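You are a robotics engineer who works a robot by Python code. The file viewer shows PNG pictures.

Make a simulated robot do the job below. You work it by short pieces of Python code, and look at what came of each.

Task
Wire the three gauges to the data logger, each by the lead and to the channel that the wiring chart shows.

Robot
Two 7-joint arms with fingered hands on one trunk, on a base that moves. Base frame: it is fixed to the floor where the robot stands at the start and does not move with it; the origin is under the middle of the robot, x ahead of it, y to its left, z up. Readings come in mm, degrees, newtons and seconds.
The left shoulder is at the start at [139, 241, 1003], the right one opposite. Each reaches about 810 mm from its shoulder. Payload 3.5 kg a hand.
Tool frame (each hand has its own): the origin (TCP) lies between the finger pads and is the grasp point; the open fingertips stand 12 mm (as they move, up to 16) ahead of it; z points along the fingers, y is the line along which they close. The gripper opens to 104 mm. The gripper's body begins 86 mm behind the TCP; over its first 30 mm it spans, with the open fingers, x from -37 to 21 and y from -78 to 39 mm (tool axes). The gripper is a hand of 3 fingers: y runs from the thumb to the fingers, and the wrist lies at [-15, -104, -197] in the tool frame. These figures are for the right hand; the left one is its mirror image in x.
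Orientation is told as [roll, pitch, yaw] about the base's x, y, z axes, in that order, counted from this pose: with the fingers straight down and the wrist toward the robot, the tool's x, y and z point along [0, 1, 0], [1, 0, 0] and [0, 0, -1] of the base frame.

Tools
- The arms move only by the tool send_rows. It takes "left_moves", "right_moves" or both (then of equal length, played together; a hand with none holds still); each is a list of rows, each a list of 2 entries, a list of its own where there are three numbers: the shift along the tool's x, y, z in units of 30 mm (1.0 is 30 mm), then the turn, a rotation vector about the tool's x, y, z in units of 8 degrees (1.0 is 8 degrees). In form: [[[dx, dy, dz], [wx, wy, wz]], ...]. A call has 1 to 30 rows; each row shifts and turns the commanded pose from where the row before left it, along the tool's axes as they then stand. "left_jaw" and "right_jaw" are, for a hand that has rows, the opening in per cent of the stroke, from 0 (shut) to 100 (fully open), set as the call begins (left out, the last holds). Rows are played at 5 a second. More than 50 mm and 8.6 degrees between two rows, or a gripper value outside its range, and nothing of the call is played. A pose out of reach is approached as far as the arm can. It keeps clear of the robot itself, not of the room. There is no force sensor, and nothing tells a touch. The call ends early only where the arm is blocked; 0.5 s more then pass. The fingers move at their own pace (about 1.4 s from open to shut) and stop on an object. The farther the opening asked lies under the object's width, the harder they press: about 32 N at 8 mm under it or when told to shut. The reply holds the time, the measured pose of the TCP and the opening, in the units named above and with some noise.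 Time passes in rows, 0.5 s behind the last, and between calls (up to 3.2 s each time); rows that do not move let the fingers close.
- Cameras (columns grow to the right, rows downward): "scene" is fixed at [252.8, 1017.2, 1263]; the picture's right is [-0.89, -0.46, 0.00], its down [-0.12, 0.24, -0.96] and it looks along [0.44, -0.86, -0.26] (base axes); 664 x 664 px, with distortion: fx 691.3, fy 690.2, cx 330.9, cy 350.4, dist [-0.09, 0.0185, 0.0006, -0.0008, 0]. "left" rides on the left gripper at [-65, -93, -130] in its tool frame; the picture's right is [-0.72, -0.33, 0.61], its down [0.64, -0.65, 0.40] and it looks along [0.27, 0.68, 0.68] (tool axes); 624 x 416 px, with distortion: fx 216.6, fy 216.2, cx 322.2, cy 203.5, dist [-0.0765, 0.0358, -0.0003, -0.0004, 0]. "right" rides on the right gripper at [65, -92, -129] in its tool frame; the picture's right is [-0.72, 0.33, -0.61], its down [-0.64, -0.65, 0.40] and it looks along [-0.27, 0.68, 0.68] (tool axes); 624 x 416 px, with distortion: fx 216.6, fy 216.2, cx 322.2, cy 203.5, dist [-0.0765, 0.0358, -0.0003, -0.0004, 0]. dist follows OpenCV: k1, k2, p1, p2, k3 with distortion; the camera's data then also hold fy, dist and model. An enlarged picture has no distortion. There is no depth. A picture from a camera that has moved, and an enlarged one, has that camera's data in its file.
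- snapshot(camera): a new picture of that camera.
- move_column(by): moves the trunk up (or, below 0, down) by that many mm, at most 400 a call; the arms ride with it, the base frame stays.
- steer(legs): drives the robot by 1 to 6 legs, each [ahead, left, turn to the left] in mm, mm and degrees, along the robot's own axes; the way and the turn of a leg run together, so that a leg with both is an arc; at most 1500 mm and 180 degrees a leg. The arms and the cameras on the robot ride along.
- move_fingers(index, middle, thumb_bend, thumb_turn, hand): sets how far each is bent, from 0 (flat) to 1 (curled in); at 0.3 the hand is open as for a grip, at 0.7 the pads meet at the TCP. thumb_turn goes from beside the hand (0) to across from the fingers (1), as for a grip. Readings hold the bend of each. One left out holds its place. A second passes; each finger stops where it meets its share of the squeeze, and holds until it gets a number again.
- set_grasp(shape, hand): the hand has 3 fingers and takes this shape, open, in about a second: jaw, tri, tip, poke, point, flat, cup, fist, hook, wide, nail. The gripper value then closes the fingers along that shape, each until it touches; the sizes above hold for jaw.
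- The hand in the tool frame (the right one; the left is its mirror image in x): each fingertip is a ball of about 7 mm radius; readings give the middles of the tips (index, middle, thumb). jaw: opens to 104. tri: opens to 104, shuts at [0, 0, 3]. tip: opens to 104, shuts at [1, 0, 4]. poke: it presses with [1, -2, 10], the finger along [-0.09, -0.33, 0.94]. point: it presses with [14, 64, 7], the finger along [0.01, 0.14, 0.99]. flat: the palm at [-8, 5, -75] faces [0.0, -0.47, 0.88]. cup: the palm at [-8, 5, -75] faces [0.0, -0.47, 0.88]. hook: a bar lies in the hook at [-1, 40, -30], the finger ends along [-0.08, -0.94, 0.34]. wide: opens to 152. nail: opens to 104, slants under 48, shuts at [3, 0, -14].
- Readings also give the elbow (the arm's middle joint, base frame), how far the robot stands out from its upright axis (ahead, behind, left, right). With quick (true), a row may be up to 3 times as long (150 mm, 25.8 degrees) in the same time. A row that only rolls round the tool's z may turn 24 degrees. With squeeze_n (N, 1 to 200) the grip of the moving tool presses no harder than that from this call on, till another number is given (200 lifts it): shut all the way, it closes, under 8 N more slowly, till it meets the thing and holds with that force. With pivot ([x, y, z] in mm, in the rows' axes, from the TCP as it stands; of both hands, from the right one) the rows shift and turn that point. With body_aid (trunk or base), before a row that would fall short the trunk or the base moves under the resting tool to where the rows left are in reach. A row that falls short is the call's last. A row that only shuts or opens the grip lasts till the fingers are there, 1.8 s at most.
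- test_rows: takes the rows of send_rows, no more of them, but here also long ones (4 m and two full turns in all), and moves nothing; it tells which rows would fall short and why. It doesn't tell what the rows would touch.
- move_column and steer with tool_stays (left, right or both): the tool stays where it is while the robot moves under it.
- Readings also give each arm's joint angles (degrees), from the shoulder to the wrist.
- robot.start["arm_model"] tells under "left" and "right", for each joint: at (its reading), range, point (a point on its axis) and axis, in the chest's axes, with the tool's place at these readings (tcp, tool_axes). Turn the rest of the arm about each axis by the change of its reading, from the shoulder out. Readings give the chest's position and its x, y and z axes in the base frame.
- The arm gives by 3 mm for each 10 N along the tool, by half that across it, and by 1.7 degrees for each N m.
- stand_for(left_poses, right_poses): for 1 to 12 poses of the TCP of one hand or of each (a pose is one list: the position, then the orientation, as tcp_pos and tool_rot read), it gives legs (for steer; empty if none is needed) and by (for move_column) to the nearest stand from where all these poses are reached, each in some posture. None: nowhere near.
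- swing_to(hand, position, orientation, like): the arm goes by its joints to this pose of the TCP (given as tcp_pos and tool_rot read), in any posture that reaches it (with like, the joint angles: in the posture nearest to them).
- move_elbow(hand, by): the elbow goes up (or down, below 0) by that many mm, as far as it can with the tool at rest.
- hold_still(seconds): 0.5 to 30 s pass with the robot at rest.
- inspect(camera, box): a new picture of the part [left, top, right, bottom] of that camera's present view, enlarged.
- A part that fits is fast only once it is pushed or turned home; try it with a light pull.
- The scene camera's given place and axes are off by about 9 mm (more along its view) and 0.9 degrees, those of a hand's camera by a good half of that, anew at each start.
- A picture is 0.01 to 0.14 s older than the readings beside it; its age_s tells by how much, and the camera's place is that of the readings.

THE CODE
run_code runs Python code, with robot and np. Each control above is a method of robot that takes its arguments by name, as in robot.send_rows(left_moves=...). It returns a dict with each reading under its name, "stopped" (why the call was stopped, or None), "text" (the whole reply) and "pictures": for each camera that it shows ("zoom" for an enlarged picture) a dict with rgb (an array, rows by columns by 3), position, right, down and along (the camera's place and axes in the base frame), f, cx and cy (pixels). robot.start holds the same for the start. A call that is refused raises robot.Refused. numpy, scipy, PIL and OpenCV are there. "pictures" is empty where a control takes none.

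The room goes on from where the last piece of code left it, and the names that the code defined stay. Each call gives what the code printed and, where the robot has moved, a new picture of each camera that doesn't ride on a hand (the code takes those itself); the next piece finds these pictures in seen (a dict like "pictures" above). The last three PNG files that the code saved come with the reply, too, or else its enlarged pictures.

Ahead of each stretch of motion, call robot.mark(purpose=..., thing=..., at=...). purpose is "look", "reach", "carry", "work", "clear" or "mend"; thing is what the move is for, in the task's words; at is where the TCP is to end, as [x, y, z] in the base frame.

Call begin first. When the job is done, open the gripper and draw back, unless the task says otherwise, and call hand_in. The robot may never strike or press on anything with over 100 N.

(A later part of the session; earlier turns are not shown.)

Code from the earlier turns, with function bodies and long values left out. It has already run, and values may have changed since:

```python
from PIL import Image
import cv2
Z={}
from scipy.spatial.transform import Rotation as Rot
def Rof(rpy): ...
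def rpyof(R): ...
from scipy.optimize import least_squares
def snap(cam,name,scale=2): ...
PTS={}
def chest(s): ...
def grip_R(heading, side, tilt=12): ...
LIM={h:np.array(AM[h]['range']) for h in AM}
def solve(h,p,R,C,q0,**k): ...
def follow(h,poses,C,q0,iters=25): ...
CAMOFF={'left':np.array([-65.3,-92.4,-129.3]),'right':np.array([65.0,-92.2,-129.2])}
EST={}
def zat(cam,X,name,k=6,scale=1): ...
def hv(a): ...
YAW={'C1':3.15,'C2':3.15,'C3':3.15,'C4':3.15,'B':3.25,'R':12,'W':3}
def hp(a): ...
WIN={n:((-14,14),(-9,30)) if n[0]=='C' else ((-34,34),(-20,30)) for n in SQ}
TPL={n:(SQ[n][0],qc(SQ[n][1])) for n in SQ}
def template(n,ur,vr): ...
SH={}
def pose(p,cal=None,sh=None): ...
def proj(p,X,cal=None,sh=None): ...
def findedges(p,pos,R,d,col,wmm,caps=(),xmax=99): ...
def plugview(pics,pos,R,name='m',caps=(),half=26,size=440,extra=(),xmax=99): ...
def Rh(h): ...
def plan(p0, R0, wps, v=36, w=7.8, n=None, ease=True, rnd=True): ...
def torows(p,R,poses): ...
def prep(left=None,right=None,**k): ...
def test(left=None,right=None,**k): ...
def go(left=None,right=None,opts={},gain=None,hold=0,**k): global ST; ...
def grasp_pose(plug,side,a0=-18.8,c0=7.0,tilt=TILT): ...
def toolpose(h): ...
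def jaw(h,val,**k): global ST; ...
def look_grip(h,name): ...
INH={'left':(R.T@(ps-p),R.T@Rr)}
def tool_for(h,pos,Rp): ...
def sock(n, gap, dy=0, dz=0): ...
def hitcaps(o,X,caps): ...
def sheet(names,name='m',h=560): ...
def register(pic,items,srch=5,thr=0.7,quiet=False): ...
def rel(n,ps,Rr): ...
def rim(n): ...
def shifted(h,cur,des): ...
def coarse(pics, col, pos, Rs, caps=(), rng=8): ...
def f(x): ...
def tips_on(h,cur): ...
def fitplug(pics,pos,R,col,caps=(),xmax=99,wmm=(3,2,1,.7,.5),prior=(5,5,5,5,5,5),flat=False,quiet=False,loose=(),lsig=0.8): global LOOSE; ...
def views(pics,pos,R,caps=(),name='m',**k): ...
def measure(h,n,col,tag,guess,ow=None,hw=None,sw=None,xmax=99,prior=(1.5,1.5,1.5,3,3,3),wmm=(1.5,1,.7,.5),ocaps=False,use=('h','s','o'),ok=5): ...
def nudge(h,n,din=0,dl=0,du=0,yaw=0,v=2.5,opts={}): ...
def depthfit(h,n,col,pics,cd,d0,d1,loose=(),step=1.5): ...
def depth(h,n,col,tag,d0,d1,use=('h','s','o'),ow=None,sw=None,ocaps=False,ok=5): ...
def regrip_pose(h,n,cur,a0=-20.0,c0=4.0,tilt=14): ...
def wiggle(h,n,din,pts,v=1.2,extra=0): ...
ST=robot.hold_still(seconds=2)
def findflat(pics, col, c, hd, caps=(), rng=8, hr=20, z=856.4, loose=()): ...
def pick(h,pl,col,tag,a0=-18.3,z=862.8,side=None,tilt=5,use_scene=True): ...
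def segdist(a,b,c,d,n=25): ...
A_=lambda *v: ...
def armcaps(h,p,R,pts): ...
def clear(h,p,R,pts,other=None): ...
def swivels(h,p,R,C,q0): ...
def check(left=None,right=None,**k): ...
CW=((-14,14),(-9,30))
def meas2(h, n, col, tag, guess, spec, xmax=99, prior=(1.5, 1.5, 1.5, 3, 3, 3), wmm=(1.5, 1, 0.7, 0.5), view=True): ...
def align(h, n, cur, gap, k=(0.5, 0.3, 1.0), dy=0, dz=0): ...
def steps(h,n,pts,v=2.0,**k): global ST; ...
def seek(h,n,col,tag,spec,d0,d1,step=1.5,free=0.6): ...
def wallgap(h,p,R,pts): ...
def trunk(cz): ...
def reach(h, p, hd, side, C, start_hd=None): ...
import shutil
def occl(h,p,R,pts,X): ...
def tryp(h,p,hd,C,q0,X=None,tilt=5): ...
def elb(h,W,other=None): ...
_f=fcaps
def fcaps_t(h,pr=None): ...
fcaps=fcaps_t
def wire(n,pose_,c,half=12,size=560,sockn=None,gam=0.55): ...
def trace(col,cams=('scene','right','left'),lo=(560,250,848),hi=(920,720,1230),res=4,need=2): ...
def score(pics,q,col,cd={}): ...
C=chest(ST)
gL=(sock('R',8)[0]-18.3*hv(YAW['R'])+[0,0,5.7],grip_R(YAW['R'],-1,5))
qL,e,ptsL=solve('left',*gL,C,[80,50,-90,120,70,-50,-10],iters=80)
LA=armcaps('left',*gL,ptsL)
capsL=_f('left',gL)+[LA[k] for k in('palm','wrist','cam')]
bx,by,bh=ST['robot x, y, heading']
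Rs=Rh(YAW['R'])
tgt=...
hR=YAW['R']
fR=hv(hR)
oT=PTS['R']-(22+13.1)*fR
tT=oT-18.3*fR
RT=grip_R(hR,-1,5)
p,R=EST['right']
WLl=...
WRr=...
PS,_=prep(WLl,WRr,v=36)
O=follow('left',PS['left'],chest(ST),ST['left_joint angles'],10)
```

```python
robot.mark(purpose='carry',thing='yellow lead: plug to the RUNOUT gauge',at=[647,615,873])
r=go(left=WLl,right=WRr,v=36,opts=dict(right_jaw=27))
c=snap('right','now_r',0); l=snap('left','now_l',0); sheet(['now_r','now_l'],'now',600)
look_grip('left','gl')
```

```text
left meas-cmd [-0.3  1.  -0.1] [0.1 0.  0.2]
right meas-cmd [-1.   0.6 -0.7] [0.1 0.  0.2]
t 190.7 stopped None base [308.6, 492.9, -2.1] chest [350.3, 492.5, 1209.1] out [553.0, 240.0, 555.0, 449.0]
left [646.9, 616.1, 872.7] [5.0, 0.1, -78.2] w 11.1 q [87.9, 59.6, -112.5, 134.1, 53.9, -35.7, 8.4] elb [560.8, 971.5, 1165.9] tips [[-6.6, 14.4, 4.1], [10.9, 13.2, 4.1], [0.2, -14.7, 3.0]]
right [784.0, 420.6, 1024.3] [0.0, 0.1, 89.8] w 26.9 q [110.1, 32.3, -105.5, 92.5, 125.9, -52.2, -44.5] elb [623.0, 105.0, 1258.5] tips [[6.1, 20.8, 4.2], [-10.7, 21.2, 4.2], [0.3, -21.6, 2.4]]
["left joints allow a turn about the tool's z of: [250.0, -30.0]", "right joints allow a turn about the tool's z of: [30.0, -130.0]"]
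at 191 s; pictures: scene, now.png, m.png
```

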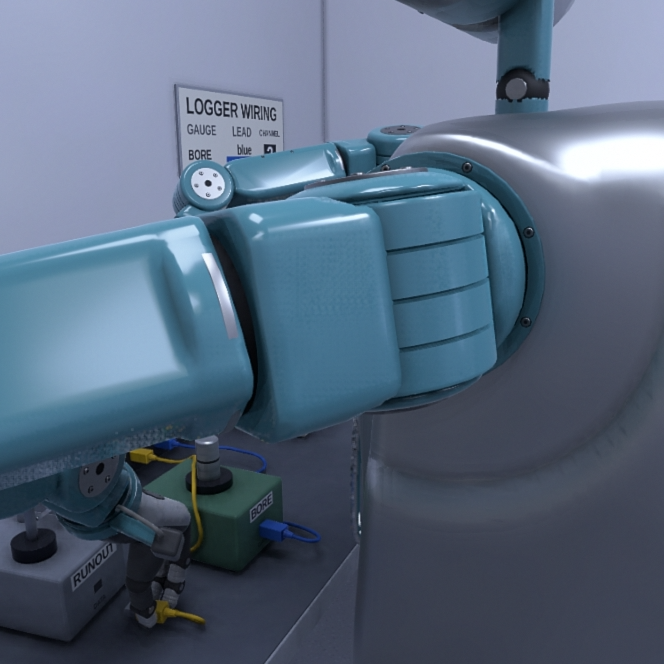

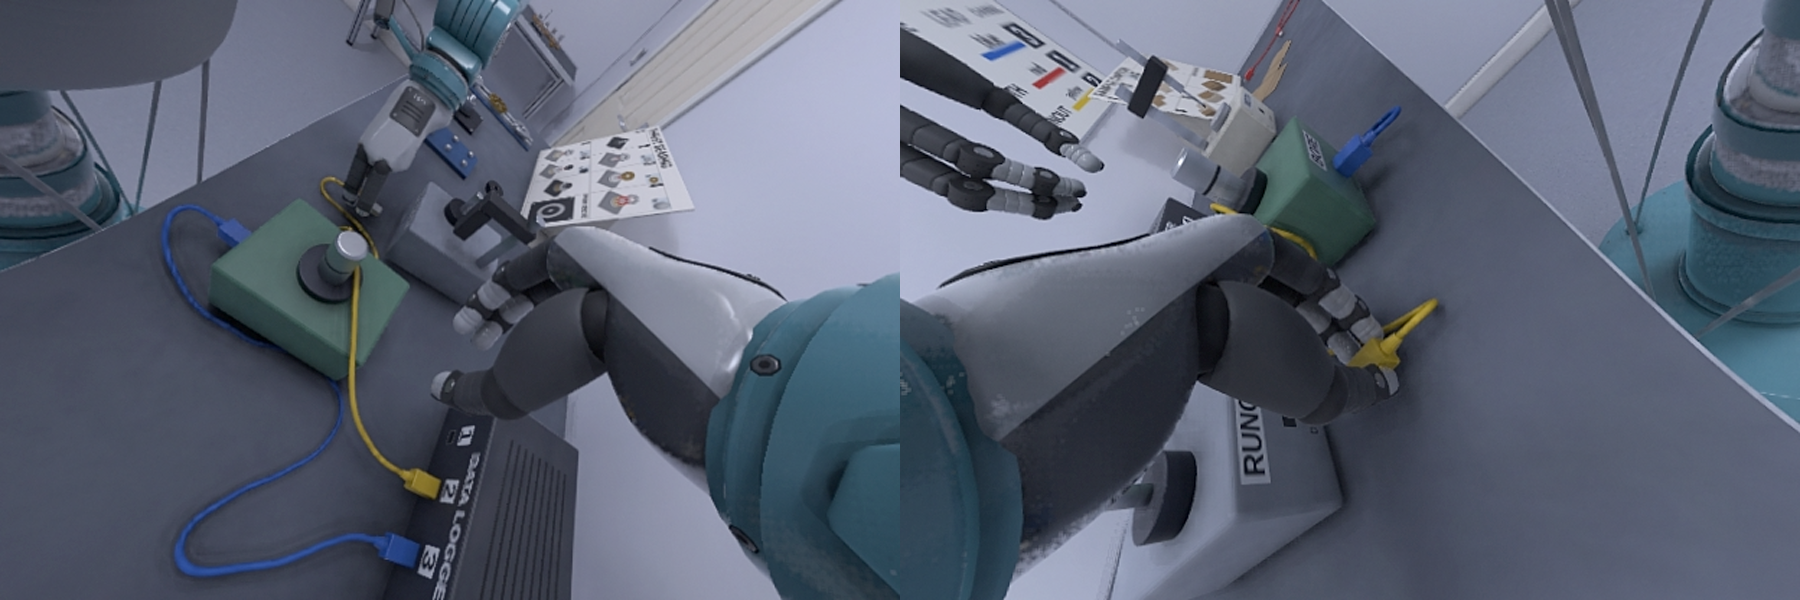

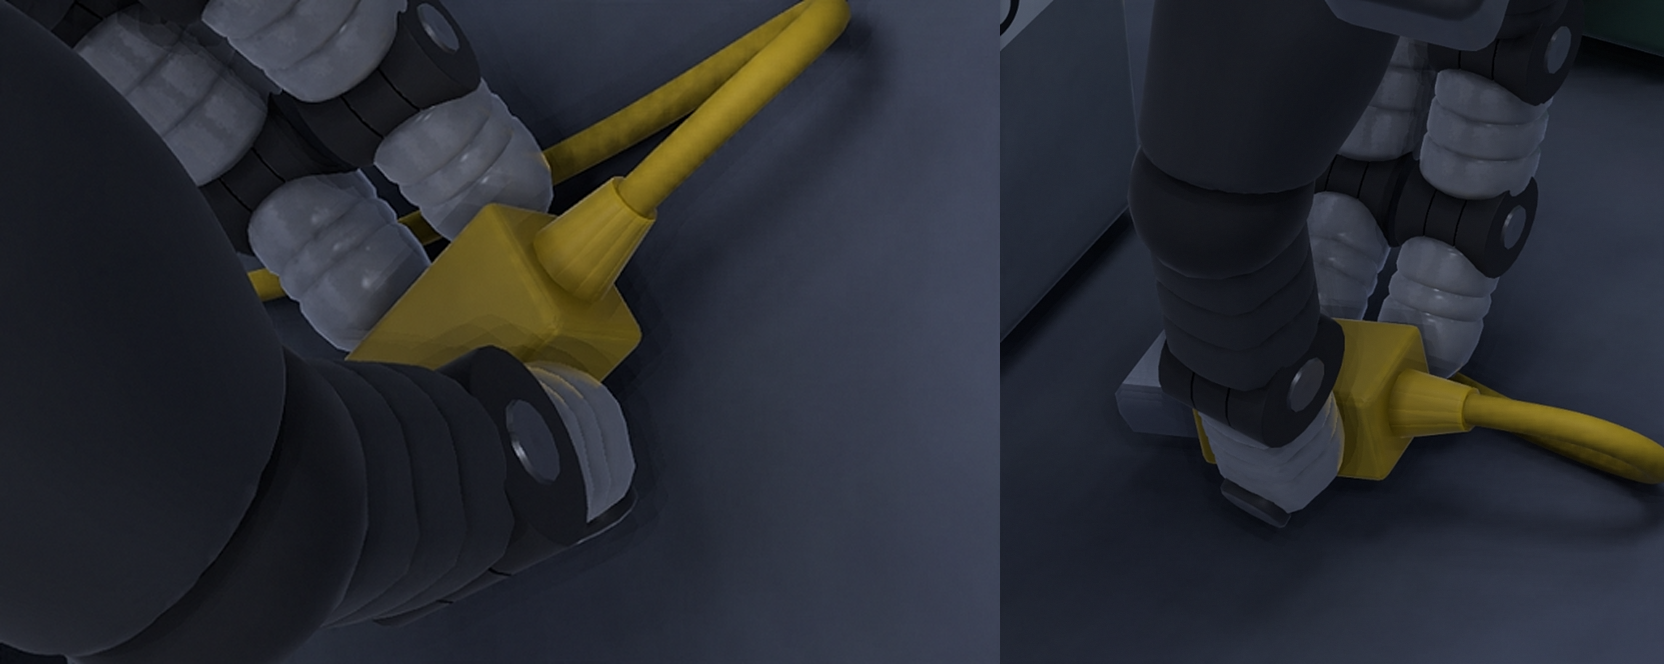

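```python
INH['left']=(np.array([18.2,0.8,7.5]),Rot.from_euler('xyz',[180,-5,-1.5],degrees=True).as_matrix())
p,R=toolpose('left'); g=(p+R@INH['left'][0],R@INH['left'][1]); rel('R',*g)
GL=((-30,-8),(12,34))
SPR=[('left',2.6,(18,15,10),[('R',GL)]),('scene',6,(12,5,10),[('R',CW)]),('right',6,(10,0,5),[])]
cur=meas2('left','R','yellow','ra',g,SPR,prior=(2,2,2,4,5,4),wmm=(3,2,1.2,.8,.5))
shutil.copy('m.png','m0.png'); sheet(['ra_left','ra_scene','ra_right'],'m',480)
```

```text
tip rel. socket (in,left,up) [-28.97, 0.17, -14.97] roll,pitch(down+),yaw [-0.03, -0.0, 1.34]
 reg ra_left R ((-30, -8), (12, 34)) 0.99 [0.63, 0.41]
 shot [0.42, 0.54, -0.09, -0.01, 0.01, -0.01]
 reg ra_scene R ((-14, 14), (-9, 30)) 0.98 [-0.01, -0.0]
 shot [0.0, -0.0, 0.0, 0.0, 0.0, 0.0]
plug [664.76, 620.05, 865.69] roll,pitch,head [-4.09, 5.19, 12.32] n [47, 84, 73] med 0.047 sd [0.13, 0.19, 0.17, 0.55, 0.23, 0.26] loose [-0.83, 0.18, 0.24]
tip rel. socket (in,left,up) [-29.62, 1.33, -17.5] roll,pitch(down+),yaw [-4.09, 5.19, 0.37]
tips in plug frame [[-24.7, -14.7, -0.7], [-7.4, -13.9, 2.4], [-17.9, 14.0, 3.7]]
in hand [17.5 -0.6  8.8] [175.9 -10.2  -0.5]
at 191 s; pictures: m0.png, m.png
```

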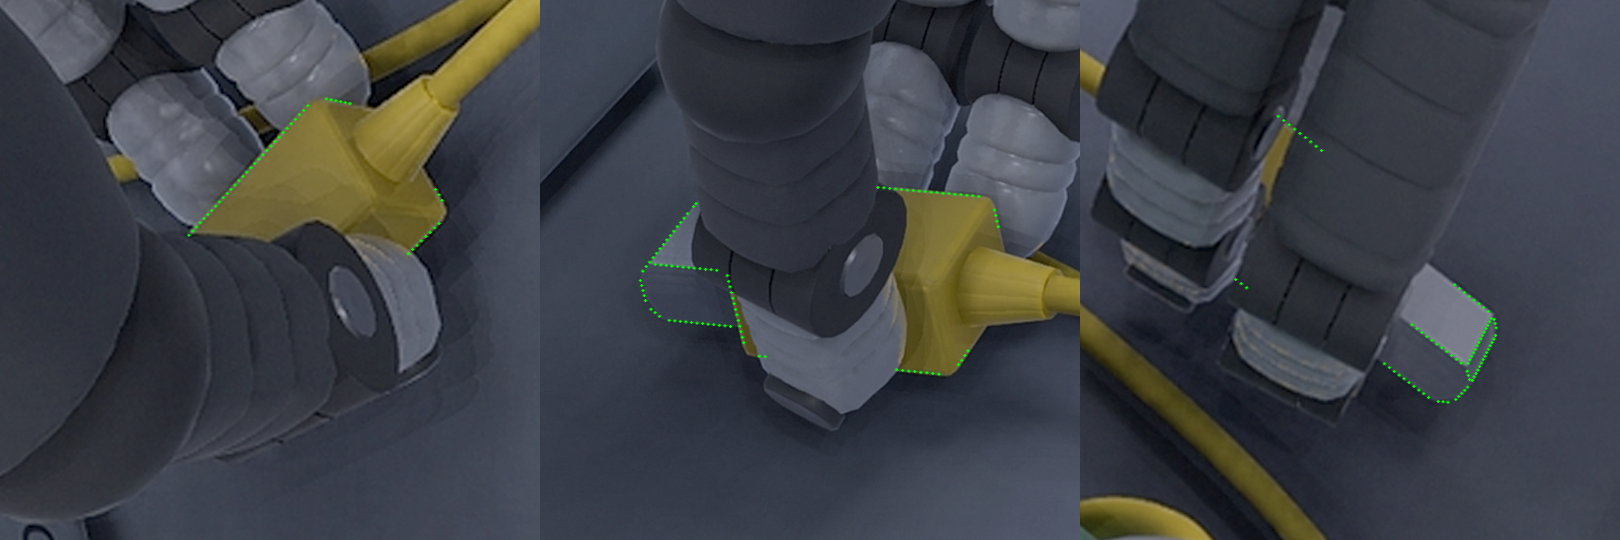

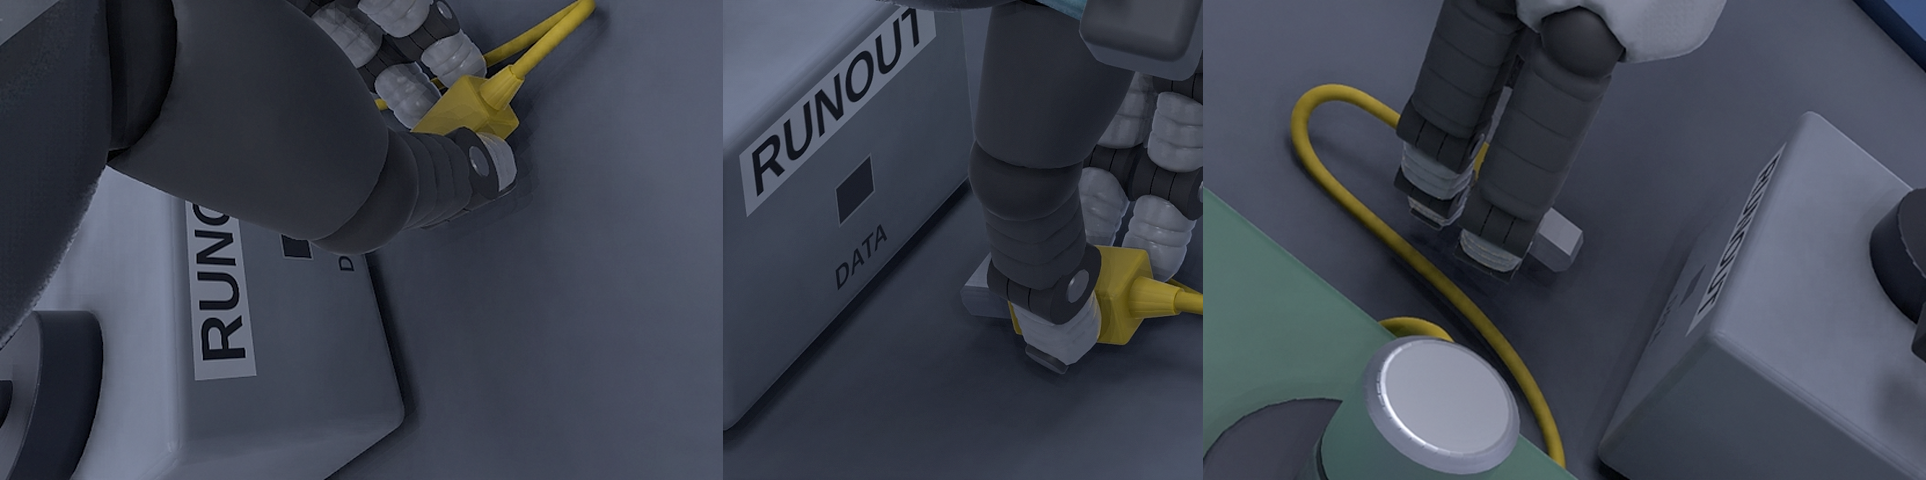

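```python
def reg2(pic,n,win,srch=3.0,show_=False):
    p=Z[pic]; k=p['shot']; SH.pop(k,None); ur,vr=win; T=template(n,ur,vr)
    Q=np.array([PTS[n]+u*hv(YAW[n]-90)+[0,0,v] for u,v in((ur[0],vr[1]),(ur[1],vr[1]),(ur[1],vr[0]),(ur[0],vr[0]))])
    uv=proj(p,Q); c=Q.mean(0); o,A=pose(p); kk=p['f']/((c-o)@A[:,2]); m=int(srch*kk)+2
    x0,y0=np.floor(uv.min(0)).astype(int)-1; x1,y1=np.ceil(uv.max(0)).astype(int)+1; S=6
    src=np.float32([[0,0],[T.shape[1]-1,0],[T.shape[1]-1,T.shape[0]-1],[0,T.shape[0]-1]])
    Hm=cv2.getPerspectiveTransform(src,np.float32((uv-[x0,y0]+0.5)*S-0.5)); sz=((x1-x0)*S,(y1-y0)*S)
    W=cv2.resize(cv2.warpPerspective(T,Hm,sz,borderMode=cv2.BORDER_REPLICATE),(x1-x0,y1-y0),interpolation=cv2.INTER_AREA)
    Mk=cv2.resize(cv2.warpPerspective(np.ones_like(T),Hm,sz),(x1-x0,y1-y0),interpolation=cv2.INTER_AREA)>0.9
    W=cv2.GaussianBlur(W,(0,0),0.6); G=np.asarray(p['rgb']).astype(np.float32).mean(2); Gp=np.pad(G,400,mode='edge')
    w=W[Mk]-W[Mk].mean(); w/=np.linalg.norm(w); sc=np.zeros((2*m+1,2*m+1))
    for j in range(-m,m+1):
        for i in range(-m,m+1):
            g=Gp[400+y0+j:400+y1+j,400+x0+i:400+x1+i][Mk]; g=g-g.mean(); sc[j+m,i+m]=g@w/(np.linalg.norm(g)+1e-6)
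    j,i=np.unravel_index(sc.argmax(),sc.shape)
    if not(0<i<2*m and 0<j<2*m): print('reg2 edge'); return False
    sp=lambda a,b,c:0.5*(a-c)/(a-2*b+c); d=np.array([i+sp(*sc[j,i-1:i+2])-m,j+sp(*sc[j-1:j+2,i])-m]); t=proj(p,c)[0]+d
    f=lambda x:np.r_[(proj(p,c,None,{k:x})[0]-t)/0.1,x/[.7,.7,.7,.06,.06,.06]]
    SH[k]=least_squares(f,np.zeros(6)).x; print(' reg2',pic,n,round(sc.max(),3),'shift mm',np.round(d/kk,2),np.round(SH[k],2))
    if show_: Image.fromarray(cv2.resize(np.uint8(np.hstack([W*Mk,Gp[400+y0+j-m:400+y1+j-m,400+x0+i-m:400+x1+i-m]*Mk]).clip(0,255)*1.5),None,fx=3,fy=3,interpolation=cv2.INTER_CUBIC)).save('t.png')
    return sc.max()>0.6
print(WIN['R'],TPL['R'])
for win in (((-36,36),(10,34)),((-36,36),(-8,34)),((-12,12),(-18,8))):
    reg2('ra_right','R',win,show_=(win[1][0]==-8))
    q=fitplug(['ra_left','ra_scene','ra_right'],*cur,'yellow',caps=fcaps('left'),wmm=(1.5,1,.7,.5),prior=(2,2,2,3,3,3)); rel('R',*q)
```

```text
((-34, 34), (-20, 30)) ('s_run', array([379. , 358.3]))
 reg2 ra_right R 0.941 shift mm [-0.6 -0.6] [ 0.4  0.4  0.2 -0.   0.   0. ]
plug [664.73, 620.21, 865.82] roll,pitch,head [-4.08, 5.05, 12.59] n [46, 86, 76] med 0.044 sd [0.04, 0.05, 0.04, 0.53, 0.2, 0.22] loose []
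tip rel. socket (in,left,up) [-29.61, 1.56, -17.33] roll,pitch(down+),yaw [-4.08, 5.05, 0.63]
 reg2 ra_right R 0.913 shift mm [-0.6 -0.6] [ 0.4  0.4  0.2 -0.   0.   0. ]
plug [664.75, 620.21, 865.82] roll,pitch,head [-4.08, 5.05, 12.6] n [46, 86, 76] med 0.043 sd [0.04, 0.05, 0.04, 0.53, 0.2, 0.22] loose []
tip rel. socket (in,left,up) [-29.6, 1.55, -17.34] roll,pitch(down+),yaw [-4.08, 5.05, 0.64]
 reg2 ra_right R 0.818 shift mm [-0.4 -1.3] [ 0.2  0.9  0.2 -0.1  0.  -0. ]
plug [665.05, 619.77, 865.38] roll,pitch,head [-4.09, 5.16, 12.22] n [46, 84, 78] med 0.049 sd [0.04, 0.05, 0.04, 0.51, 0.22, 0.23] loose []
tip rel. socket (in,left,up) [-29.4, 0.97, -17.8] roll,pitch(down+),yaw [-4.09, 5.16, 0.26]
at 191 s; pictures: t.png
```

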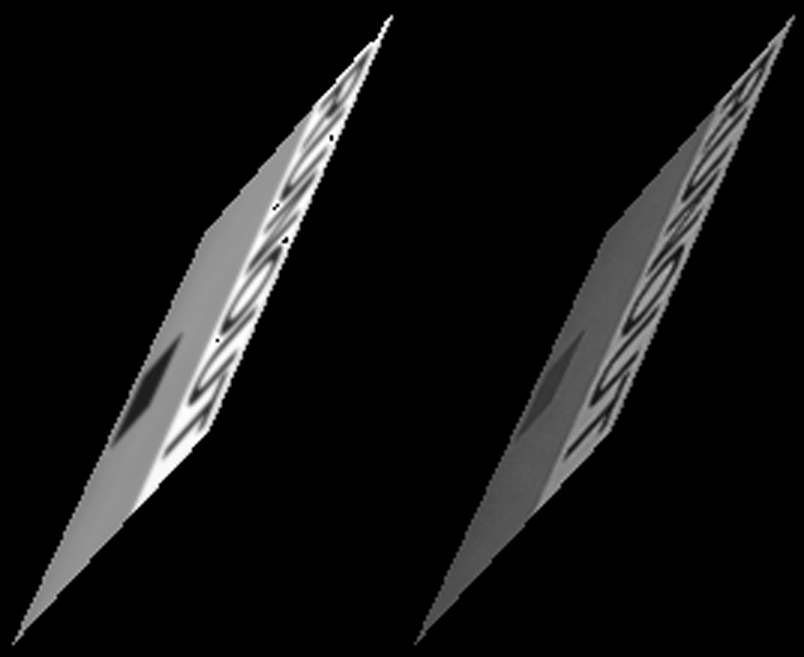

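```python
for win in (((-10,10),(-8,8)),((-14,14),(-20,-8))):
    reg2('ra_right','R',win)
    q=fitplug(['ra_left','ra_scene','ra_right'],*cur,'yellow',caps=fcaps('left'),wmm=(1.5,1,.7,.5),prior=(2,2,2,3,3,3)); rel('R',*q)
reg2('ra_right','R',((-36,36),(10,34)))
far=(np.array([0,0,0.]),np.eye(3))
def wsock(n,s,half=12,size=520):
    p=Z[n]; c=PTS[s]; uv=proj(p,c)[0]; o,A=pose(p); k=p['f']/((c-o)@A[:,2]); sc=size/(2*half*k)
    M=np.array([[sc,0,size/2-sc*uv[0]],[0,sc,size/2-sc*uv[1]]]); im=cv2.warpAffine(np.asarray(p['rgb']).astype(np.uint8),M,(size,size),flags=cv2.INTER_CUBIC).astype(float)
    im=np.uint8(np.clip((im-np.percentile(im,1))/(np.percentile(im,90)-np.percentile(im,1))*200,0,255)); im0=im.copy()
    Q=np.array([c+u*hv(YAW[s]+90)+[0,0,v] for u,v in((6.4,4.55),(-6.4,4.55),(-6.4,-4.55),(6.4,-4.55))])
    cv2.polylines(im,[np.round((proj(p,Q)*sc+M[:,2])*16).astype(np.int32)],True,(255,0,255),1,cv2.LINE_AA,4); return np.vstack([im0,im])
Image.fromarray(np.hstack([wsock(n,'R') for n in('ra_left','ra_scene','ra_right')])).save('m.png')
```

```text
reg2 ra_right R 0.96 shift mm [-0.6 -1. ] [ 0.4  0.6  0.2 -0.   0.  -0. ]
plug [664.93, 620.05, 865.63] roll,pitch,head [-4.06, 5.0, 12.59] n [46, 87, 79] med 0.048 sd [0.05, 0.05, 0.04, 0.52, 0.2, 0.22] loose []
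tip rel. socket (in,left,up) [-29.45, 1.35, -17.51] roll,pitch(down+),yaw [-4.06, 5.0, 0.63]
 reg2 ra_right R 0.908 shift mm [-0.5 -0.5] [ 0.4  0.3  0.1 -0.   0.   0. ]
plug [664.64, 620.22, 865.86] roll,pitch,head [-4.07, 5.13, 12.49] n [47, 84, 75] med 0.046 sd [0.04, 0.05, 0.04, 0.53, 0.21, 0.23] loose []
tip rel. socket (in,left,up) [-29.7, 1.56, -17.31] roll,pitch(down+),yaw [-4.07, 5.13, 0.53]
 reg2 ra_right R 0.941 shift mm [-0.6 -0.6] [ 0.4  0.4  0.2 -0.   0.   0. ]
at 191 s; pictures: m.png
```

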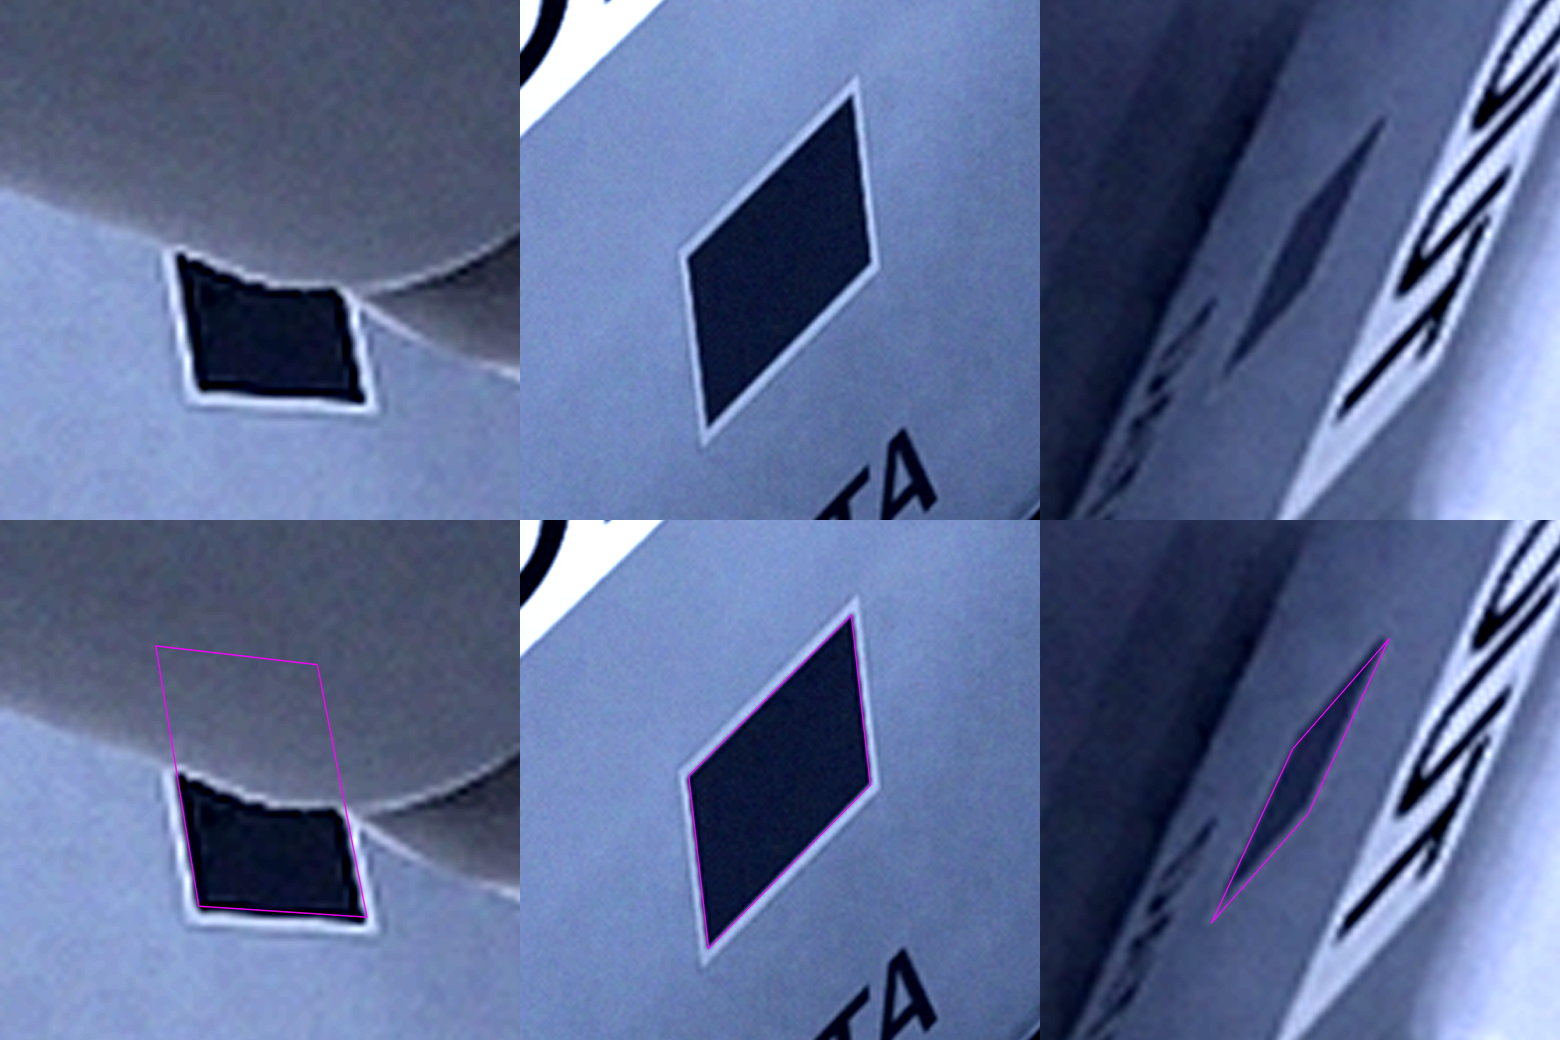

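```python
reg2('ra_right','R',((-10,10),(-8,8)))
cur=fitplug(['ra_left','ra_scene','ra_right'],*cur,'yellow',caps=fcaps('left'),wmm=(1.5,1,.7,.5),prior=(2,2,2,3,3,3))
def meas3(h,n,col,tag,guess,spec,r2,xmax=99,prior=(1.5,1.5,1.5,3,3,3),wmm=(2,1.2,.8,.5),r2cam=None):
    caps=fcaps(h); pics=[];loose=[]
    for cam,k,off,items in spec:
        nm=tag+'_'+cam; zat(cam,guess[0]+np.array(off),nm,k,0); pics.append(nm)
        if items=='r2':
            if not reg2(nm,*r2): loose.append(nm)
        elif not(items and register(nm,items,thr=0.85)): loose.append(nm)
    cur=fitplug(pics,*guess,col,caps=caps,wmm=wmm,prior=prior,xmax=xmax,loose=loose)
    rel(n,*cur); tips_on(h,cur); views(pics,*cur,caps,half=32,extra=[rim(n)],xmax=xmax); return cur
SPR=[('left',2.6,(10,15,5),[('R',GL)]),('scene',6,(5,5,5),[('R',((-34,0),(10,32)))]),('right',6,(10,0,5),'r2')]
robot.mark(purpose='carry',thing='yellow lead: plug to the RUNOUT gauge',at=[673,620,889])
des,wp=align('left','R',cur,3.0,k=(0.85,0.6,1.0))
p,R=EST['left']; print(np.round(wp[0]-p,1),rpyof(wp[1]))
r=go(left=[(p+(wp[0]-p)*[0.6,0.6,1.0],wp[1],12),(wp[0],wp[1],5)],w=3)
cur=meas3('left','R','yellow','rb',des,SPR,('R',((-36,36),(10,34))))
```

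```text
reg2 ra_right R 0.96 shift mm [-0.6 -1. ] [ 0.4  0.6  0.2 -0.   0.  -0. ]
plug [664.93, 620.05, 865.63] roll,pitch,head [-4.06, 5.0, 12.59] n [46, 87, 79] med 0.048 sd [0.05, 0.05, 0.04, 0.52, 0.2, 0.22] loose []
[25.8  4.1 15.8] [  8.    3.5 -78.9]
left meas-cmd [ 0.1 -1.5 -0.3] [-0.   0.1 -0.3]
t 192.4 stopped None base [308.6, 492.9, -2.1] chest [350.0, 492.4, 1209.2] out [553.0, 240.0, 547.0, 449.0]
left [672.9, 618.3, 888.3] [8.1, 3.5, -78.6] w 11.1 q [92.5, 57.1, -111.2, 132.4, 58.8, -40.6, 5.8] elb [572.2, 963.7, 1184.1] tips [[-6.6, 14.4, 4.1], [10.9, 13.2, 4.1], [0.2, -14.7, 3.0]]
["left joints allow a turn about the tool's z of: [230.0, -40.0]"]
 reg rb_left R ((-30, -8), (12, 34)) 0.74 [-0.26, 1.63]
 reg rb_scene R ((-34, 0), (10, 32)) 1.0 [-0.02, 0.02]
 shot [0.01, 0.0, 0.0, -0.0, 0.0, -0.0]
 reg2 rb_right R 0.845 shift mm [-0.3 -0.9] [ 0.2  0.6  0.2 -0.   0.  -0. ]
plug [691.16, 624.48, 883.38] roll,pitch,head [0.03, -0.13, 12.4] n [44, 91, 72] med 0.052 sd [0.05, 0.06, 0.05, 0.54, 0.24, 0.31] loose [0.29, 0.29, 1.45]
tip rel. socket (in,left,up) [-2.82, 0.21, 1.41] roll,pitch(down+),yaw [0.03, -0.13, 0.44]
tips in plug frame [[-24.8, -15.1, 0.1], [-7.5, -14.3, 2.6], [-17.7, 13.8, 3.9]]
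in hand [17.6 -1.1  8.5] [176.7  -8.   -1. ]
at 192 s; pictures: scene, m.png
```

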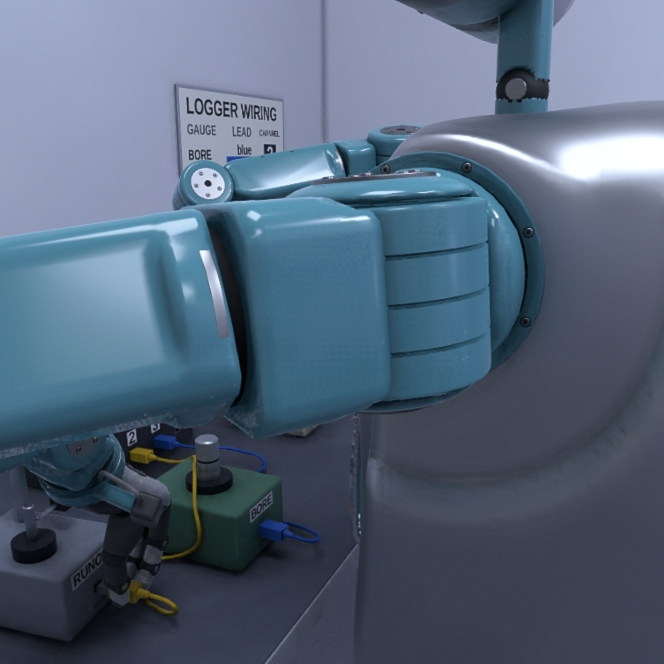

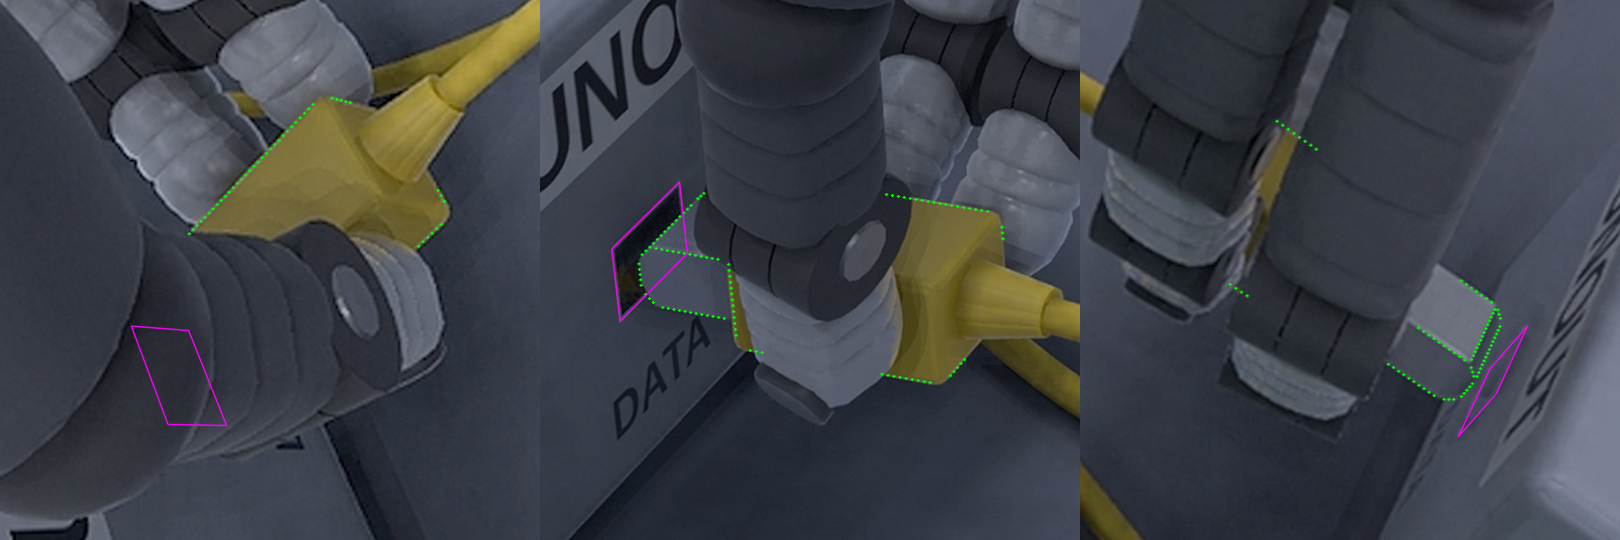

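```python
robot.mark(purpose='work',thing='yellow plug into the RUNOUT gauge',at=[686,622,887])
steps('left','R',[(0.9,0,-1.0),(1.9,0,-1.4)])
g2=(cur[0]+1.9*fR+[0,0,-1.2],cur[1])
cur=meas3('left','R','yellow','rc',g2,SPR,('R',((-36,36),(10,34))))
```

```text
left meas-cmd [-0.1  0.   1.8]
t 193.0 stopped None base [308.6, 492.9, -2.1] chest [350.0, 492.4, 1209.2] out [553.0, 240.0, 547.0, 449.0]
left [674.5, 620.2, 889.0] [8.1, 3.5, -78.8] w 11.1 q [92.4, 57.0, -111.3, 131.8, 59.0, -40.3, 5.4] elb [572.3, 963.3, 1179.8] tips [[-6.6, 14.4, 4.1], [10.9, 13.2, 4.1], [0.2, -14.7, 3.0]]
["left joints allow a turn about the tool's z of: [230.0, -50.0]"]
 reg rc_left R ((-30, -8), (12, 34)) 0.69 [-0.29, 1.83]
 reg rc_scene R ((-34, 0), (10, 32)) 1.0 [-0.01, 0.0]
 shot [0.0, -0.0, 0.0, 0.0, 0.0, 0.0]
 reg2 rc_right R 0.835 shift mm [-0.6 -0.6] [ 0.4  0.4  0.2 -0.   0.   0. ]
plug [693.07, 625.23, 882.05] roll,pitch,head [0.09, 0.01, 12.46] n [44, 90, 66] med 0.043 sd [0.04, 0.06, 0.04, 0.57, 0.19, 0.25] loose [1.24, -0.14, 0.83]
tip rel. socket (in,left,up) [-0.8, 0.56, 0.05] roll,pitch(down+),yaw [0.09, 0.01, 0.5]
tips in plug frame [[-24.8, -15.1, 0.5], [-7.4, -14.4, 3.0], [-17.6, 13.7, 4.2]]
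in hand [17.4 -1.1  8.9] [176.8  -8.2  -1.3]
at 193 s; pictures: scene, m.png
```

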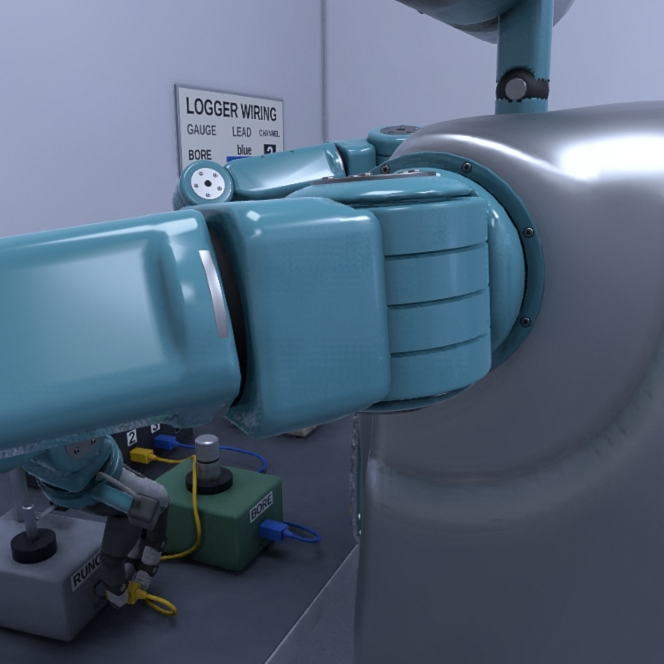

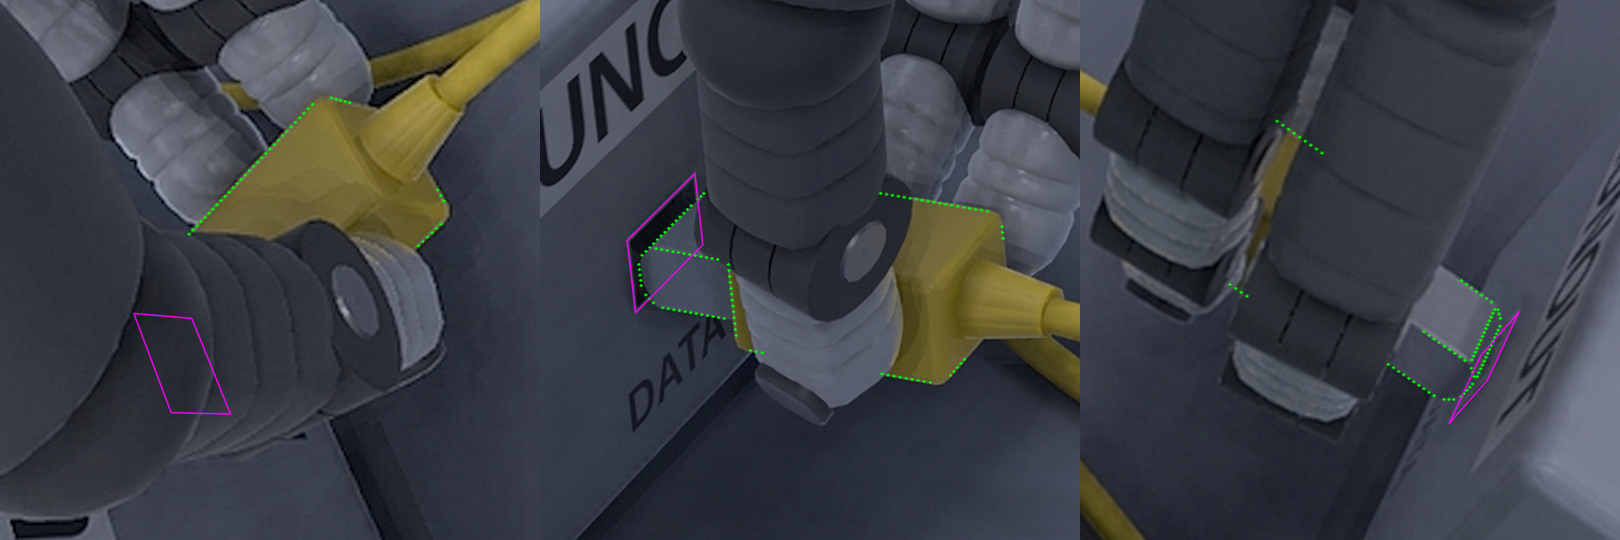

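```python
steps('left','R',[(0.2,-0.55,0),(1.2,-0.55,0),(2.6,-0.5,0)])
g2=(cur[0]+2.4*fR-0.4*hv(hR+90),cur[1])
cur=meas3('left','R','yellow','rd',g2,SPR,('R',((-36,36),(10,34))),xmax=10)
```

```text
left meas-cmd [-0.3 -0.5 -0.4]
t 193.9 stopped None base [308.6, 492.9, -2.1] chest [350.0, 492.5, 1209.2] out [553.0, 240.0, 546.0, 449.0]
left [677.0, 619.7, 886.8] [8.1, 3.5, -78.7] w 11.1 q [92.5, 56.8, -111.2, 131.3, 59.6, -40.1, 4.8] elb [576.5, 964.7, 1179.5] tips [[-6.6, 14.4, 4.1], [10.9, 13.2, 4.1], [0.2, -14.7, 3.0]]
["left joints allow a turn about the tool's z of: [220.0, -90.0]"]
 reg rd_left R ((-30, -8), (12, 34)) 0.64 [0.44, 0.76]
 reg rd_scene R ((-34, 0), (10, 32)) 1.0 [-0.04, 0.02]
 shot [0.01, -0.0, 0.0, 0.0, 0.0, -0.0]
 reg2 rd_right R 0.816 shift mm [-0.6 -0.6] [ 0.4  0.4  0.2 -0.   0.   0. ]
plug [695.49, 625.07, 882.08] roll,pitch,head [0.77, -0.72, 13.05] n [44, 63, 26] med 0.045 sd [0.09, 0.07, 0.05, 0.67, 0.22, 0.27] loose [0.47, -0.3, 0.76]
tip rel. socket (in,left,up) [1.53, 0.04, 0.24] roll,pitch(down+),yaw [0.77, -0.72, 1.09]
tips in plug frame [[-25.0, -15.0, -0.1], [-7.6, -14.5, 2.2], [-17.5, 13.8, 3.2]]
in hand [17.6 -1.4  7.9] [177.5  -7.5  -1.8]
at 194 s; pictures: scene, m.png
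```

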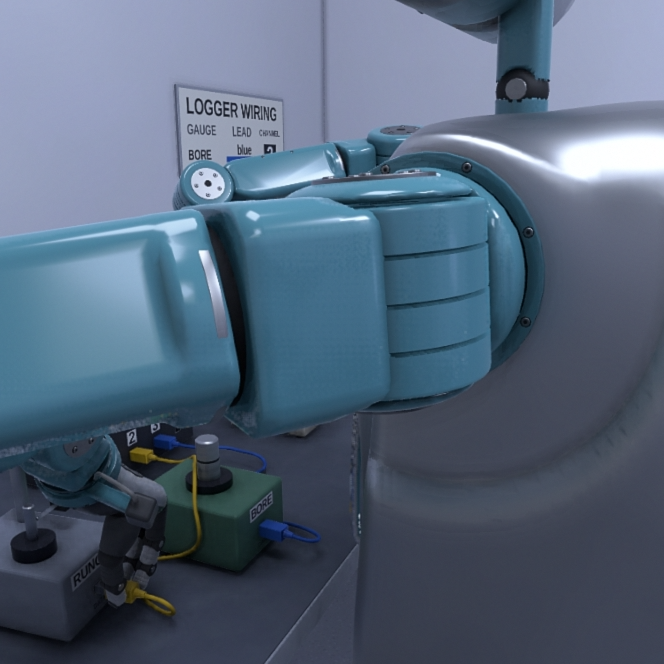

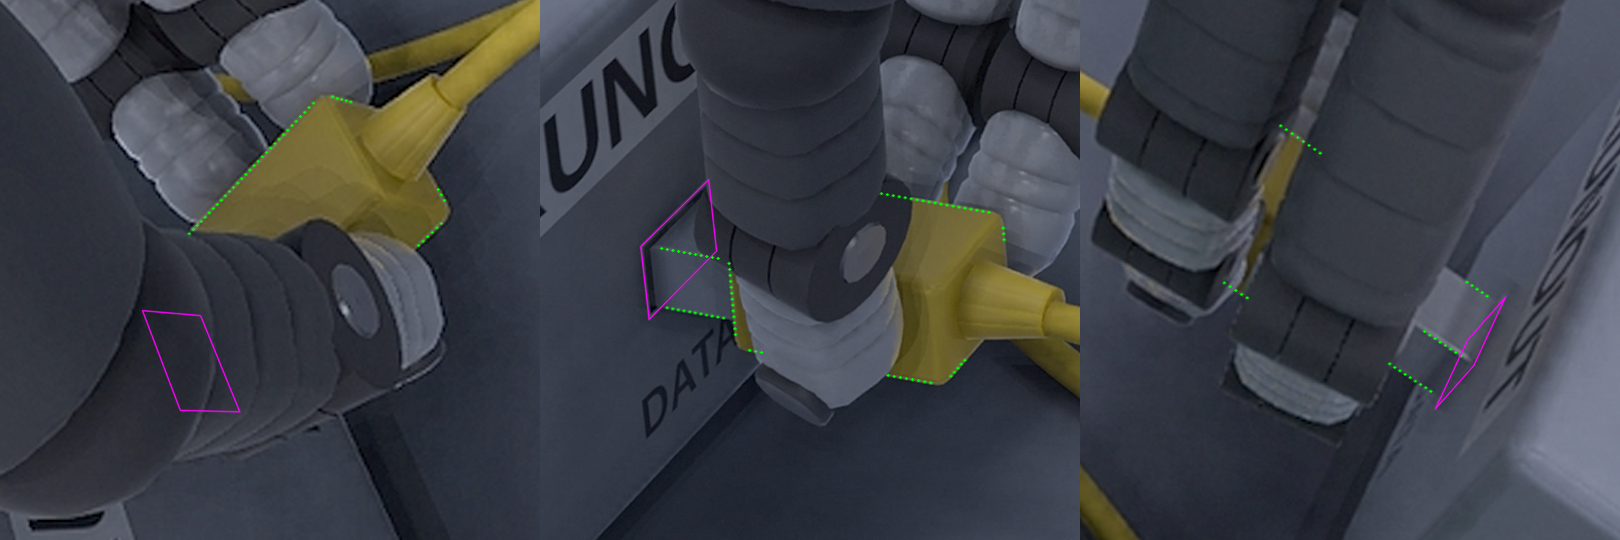

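```python
steps('left','R',[(0.7,0.2,0)]*4,left_jaw=7.5)
steps('left','R',[(1.5,0.3,0),(3.2,0.7,0),(4.8,1.0,0),(6.3,1.2,0)])
g2=sock('R',-6)
cur=meas3('left','R','yellow','re',g2,SPR,('R',((-36,36),(10,34))),xmax=5,prior=(2.5,1,1,3,3,3),wmm=(2.5,1.5,.8,.5))
```

```text
left meas-cmd [-0.6 -1.4 -0.5]
t 195.1 stopped None base [308.6, 492.9, -2.1] chest [350.0, 492.5, 1209.2] out [553.0, 240.0, 546.0, 449.0]
left [677.3, 619.2, 886.7] [8.1, 3.5, -78.7] w 11.6 q [92.4, 56.6, -111.2, 131.2, 59.6, -40.1, 4.9] elb [575.1, 961.3, 1181.5] tips [[-5.9, 12.3, 4.2], [10.9, 13.2, 4.1], [-0.6, -12.0, 3.0]]
["left joints allow a turn about the tool's z of: [210.0, -90.0]"]
left meas-cmd [-2.  -1.4  0.9]
t 196.4 stopped None base [308.5, 492.9, -2.1] chest [350.2, 492.5, 1208.9] out [553.0, 240.0, 546.0, 449.0]
left [681.8, 621.6, 888.1] [7.8, 3.5, -78.8] w 11.6 q [92.8, 56.6, -111.3, 130.1, 61.6, -39.5, 3.2] elb [573.9, 964.1, 1180.0] tips [[-5.8, 14.3, 3.0], [10.9, 13.2, 4.1], [-1.7, -11.4, 3.5]]
["left joints allow a turn about the tool's z of: [210.0, -90.0]"]
 reg re_left R ((-30, -8), (12, 34)) 0.62 [0.53, 1.79]
 reg re_scene R ((-34, 0), (10, 32)) 0.99 [-0.04, 0.03]
 shot [0.01, 0.0, 0.0, -0.0, 0.0, -0.0]
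 reg2 re_right R 0.726 shift mm [-1.3 -1. ] [ 0.9  0.7  0.3 -0.   0.1  0. ]
plug [698.45, 625.09, 882.14] roll,pitch,head [1.46, -0.23, 16.97] n [43, 53, 3] med 0.032 sd [0.13, 0.26, 0.23, 0.97, 0.68, 0.77] loose [0.12, -0.17, 1.82]
tip rel. socket (in,left,up) [4.39, 0.34, 0.19] roll,pitch(down+),yaw [1.46, -0.23, 5.02]
tips in plug frame [[-22.8, -12.1, 1.8], [-6.1, -12.7, 3.0], [-16.1, 13.0, 2.8]]
in hand [15.2  0.   8.2] [178.8  -7.9  -5.8]
at 196 s; pictures: scene, m.png
```

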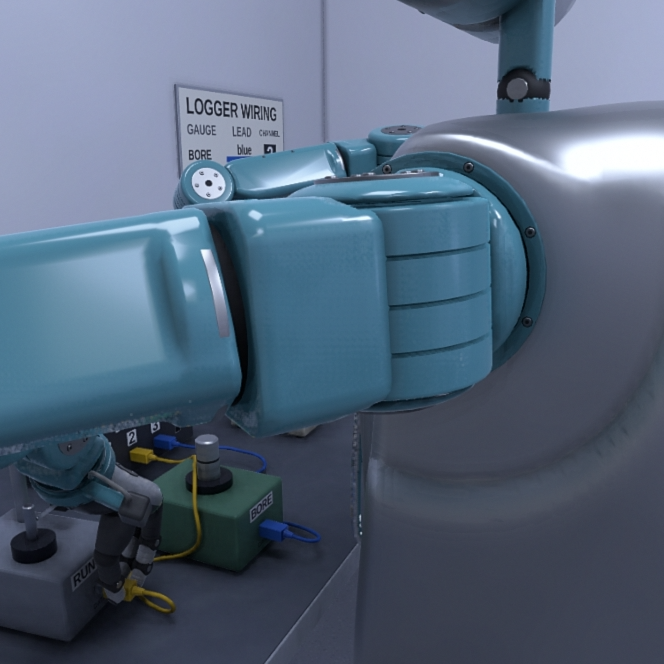

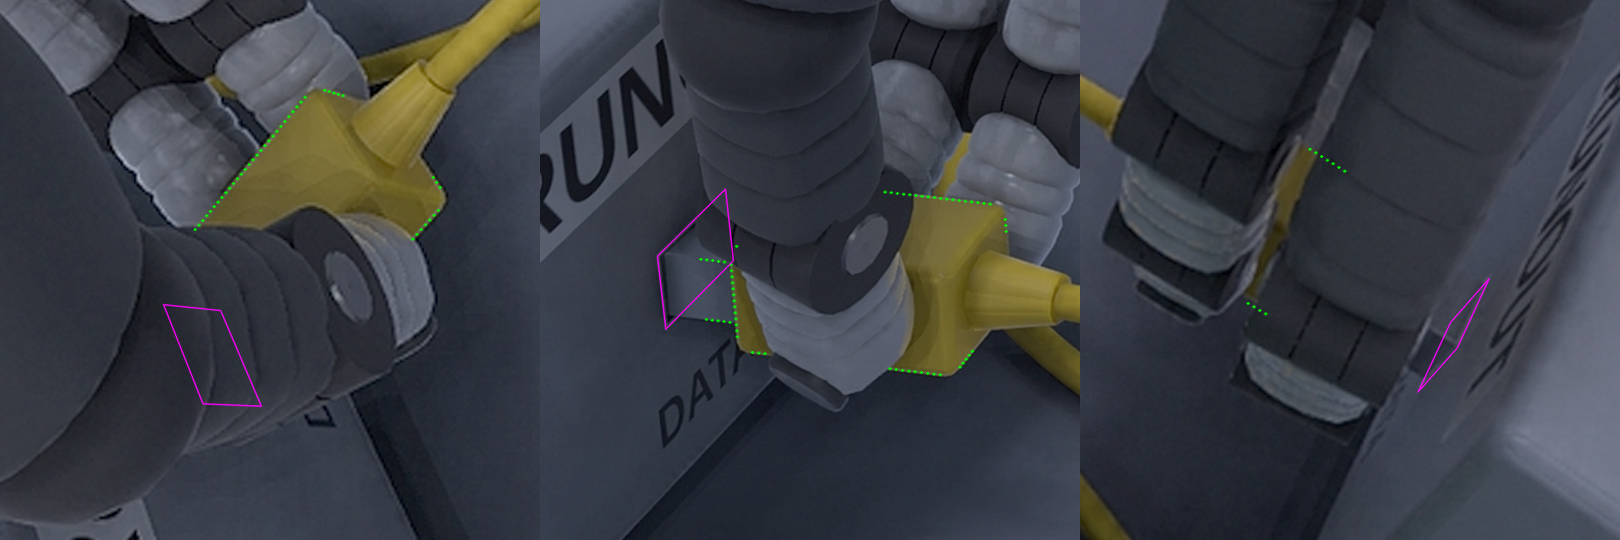

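```python
steps('left','R',[(0.3,1.3,0),(1.2,2.3,0),(2.4,2.8,0)])
g2=sock('R',-6.5)
cur=meas3('left','R','yellow','rf',g2,SPR,('R',((-36,36),(10,34))),xmax=5,prior=(2.5,1,1,3,3,3),wmm=(2.5,1.5,.8,.5))
```

```text
left meas-cmd [-2.3 -2.4  0.9]
t 197.3 stopped None base [308.6, 492.9, -2.1] chest [350.2, 492.2, 1208.9] out [553.0, 240.0, 547.0, 449.0]
left [683.3, 623.9, 888.1] [7.8, 3.4, -78.9] w 11.7 q [93.1, 57.2, -111.5, 129.9, 62.7, -38.9, 1.7] elb [571.1, 967.4, 1182.0] tips [[-5.8, 14.3, 3.0], [10.9, 13.2, 4.1], [-1.1, -12.0, 2.0]]
["left joints allow a turn about the tool's z of: [210.0, -90.0]"]
 reg rf_left R ((-30, -8), (12, 34)) 0.51 [-0.92, 2.31]
 reg rf_scene R ((-34, 0), (10, 32)) 0.93 [-0.02, -0.04]
 shot [0.0, -0.02, 0.01, 0.0, 0.0, 0.0]
 reg2 rf_right R 0.722 shift mm [-1.3 -1. ] [ 0.9  0.6  0.3 -0.   0.1  0. ]
plug [699.9, 626.05, 882.43] roll,pitch,head [0.95, 1.01, 13.83] n [46, 45, 3] med 0.038 sd [0.14, 0.24, 0.23, 0.97, 0.66, 0.69] loose [0.1, 1.09, 2.18]
tip rel. socket (in,left,up) [6.05, 0.27, 0.2] roll,pitch(down+),yaw [0.95, 1.01, 1.87]
tips in plug frame [[-21.6, -11.2, 1.3], [-4.9, -10.9, 2.8], [-15.9, 14.8, 4.2]]
in hand [14.7  2.2  8. ] [177.9  -9.   -2.7]
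at 197 s; pictures: scene, m.png
```

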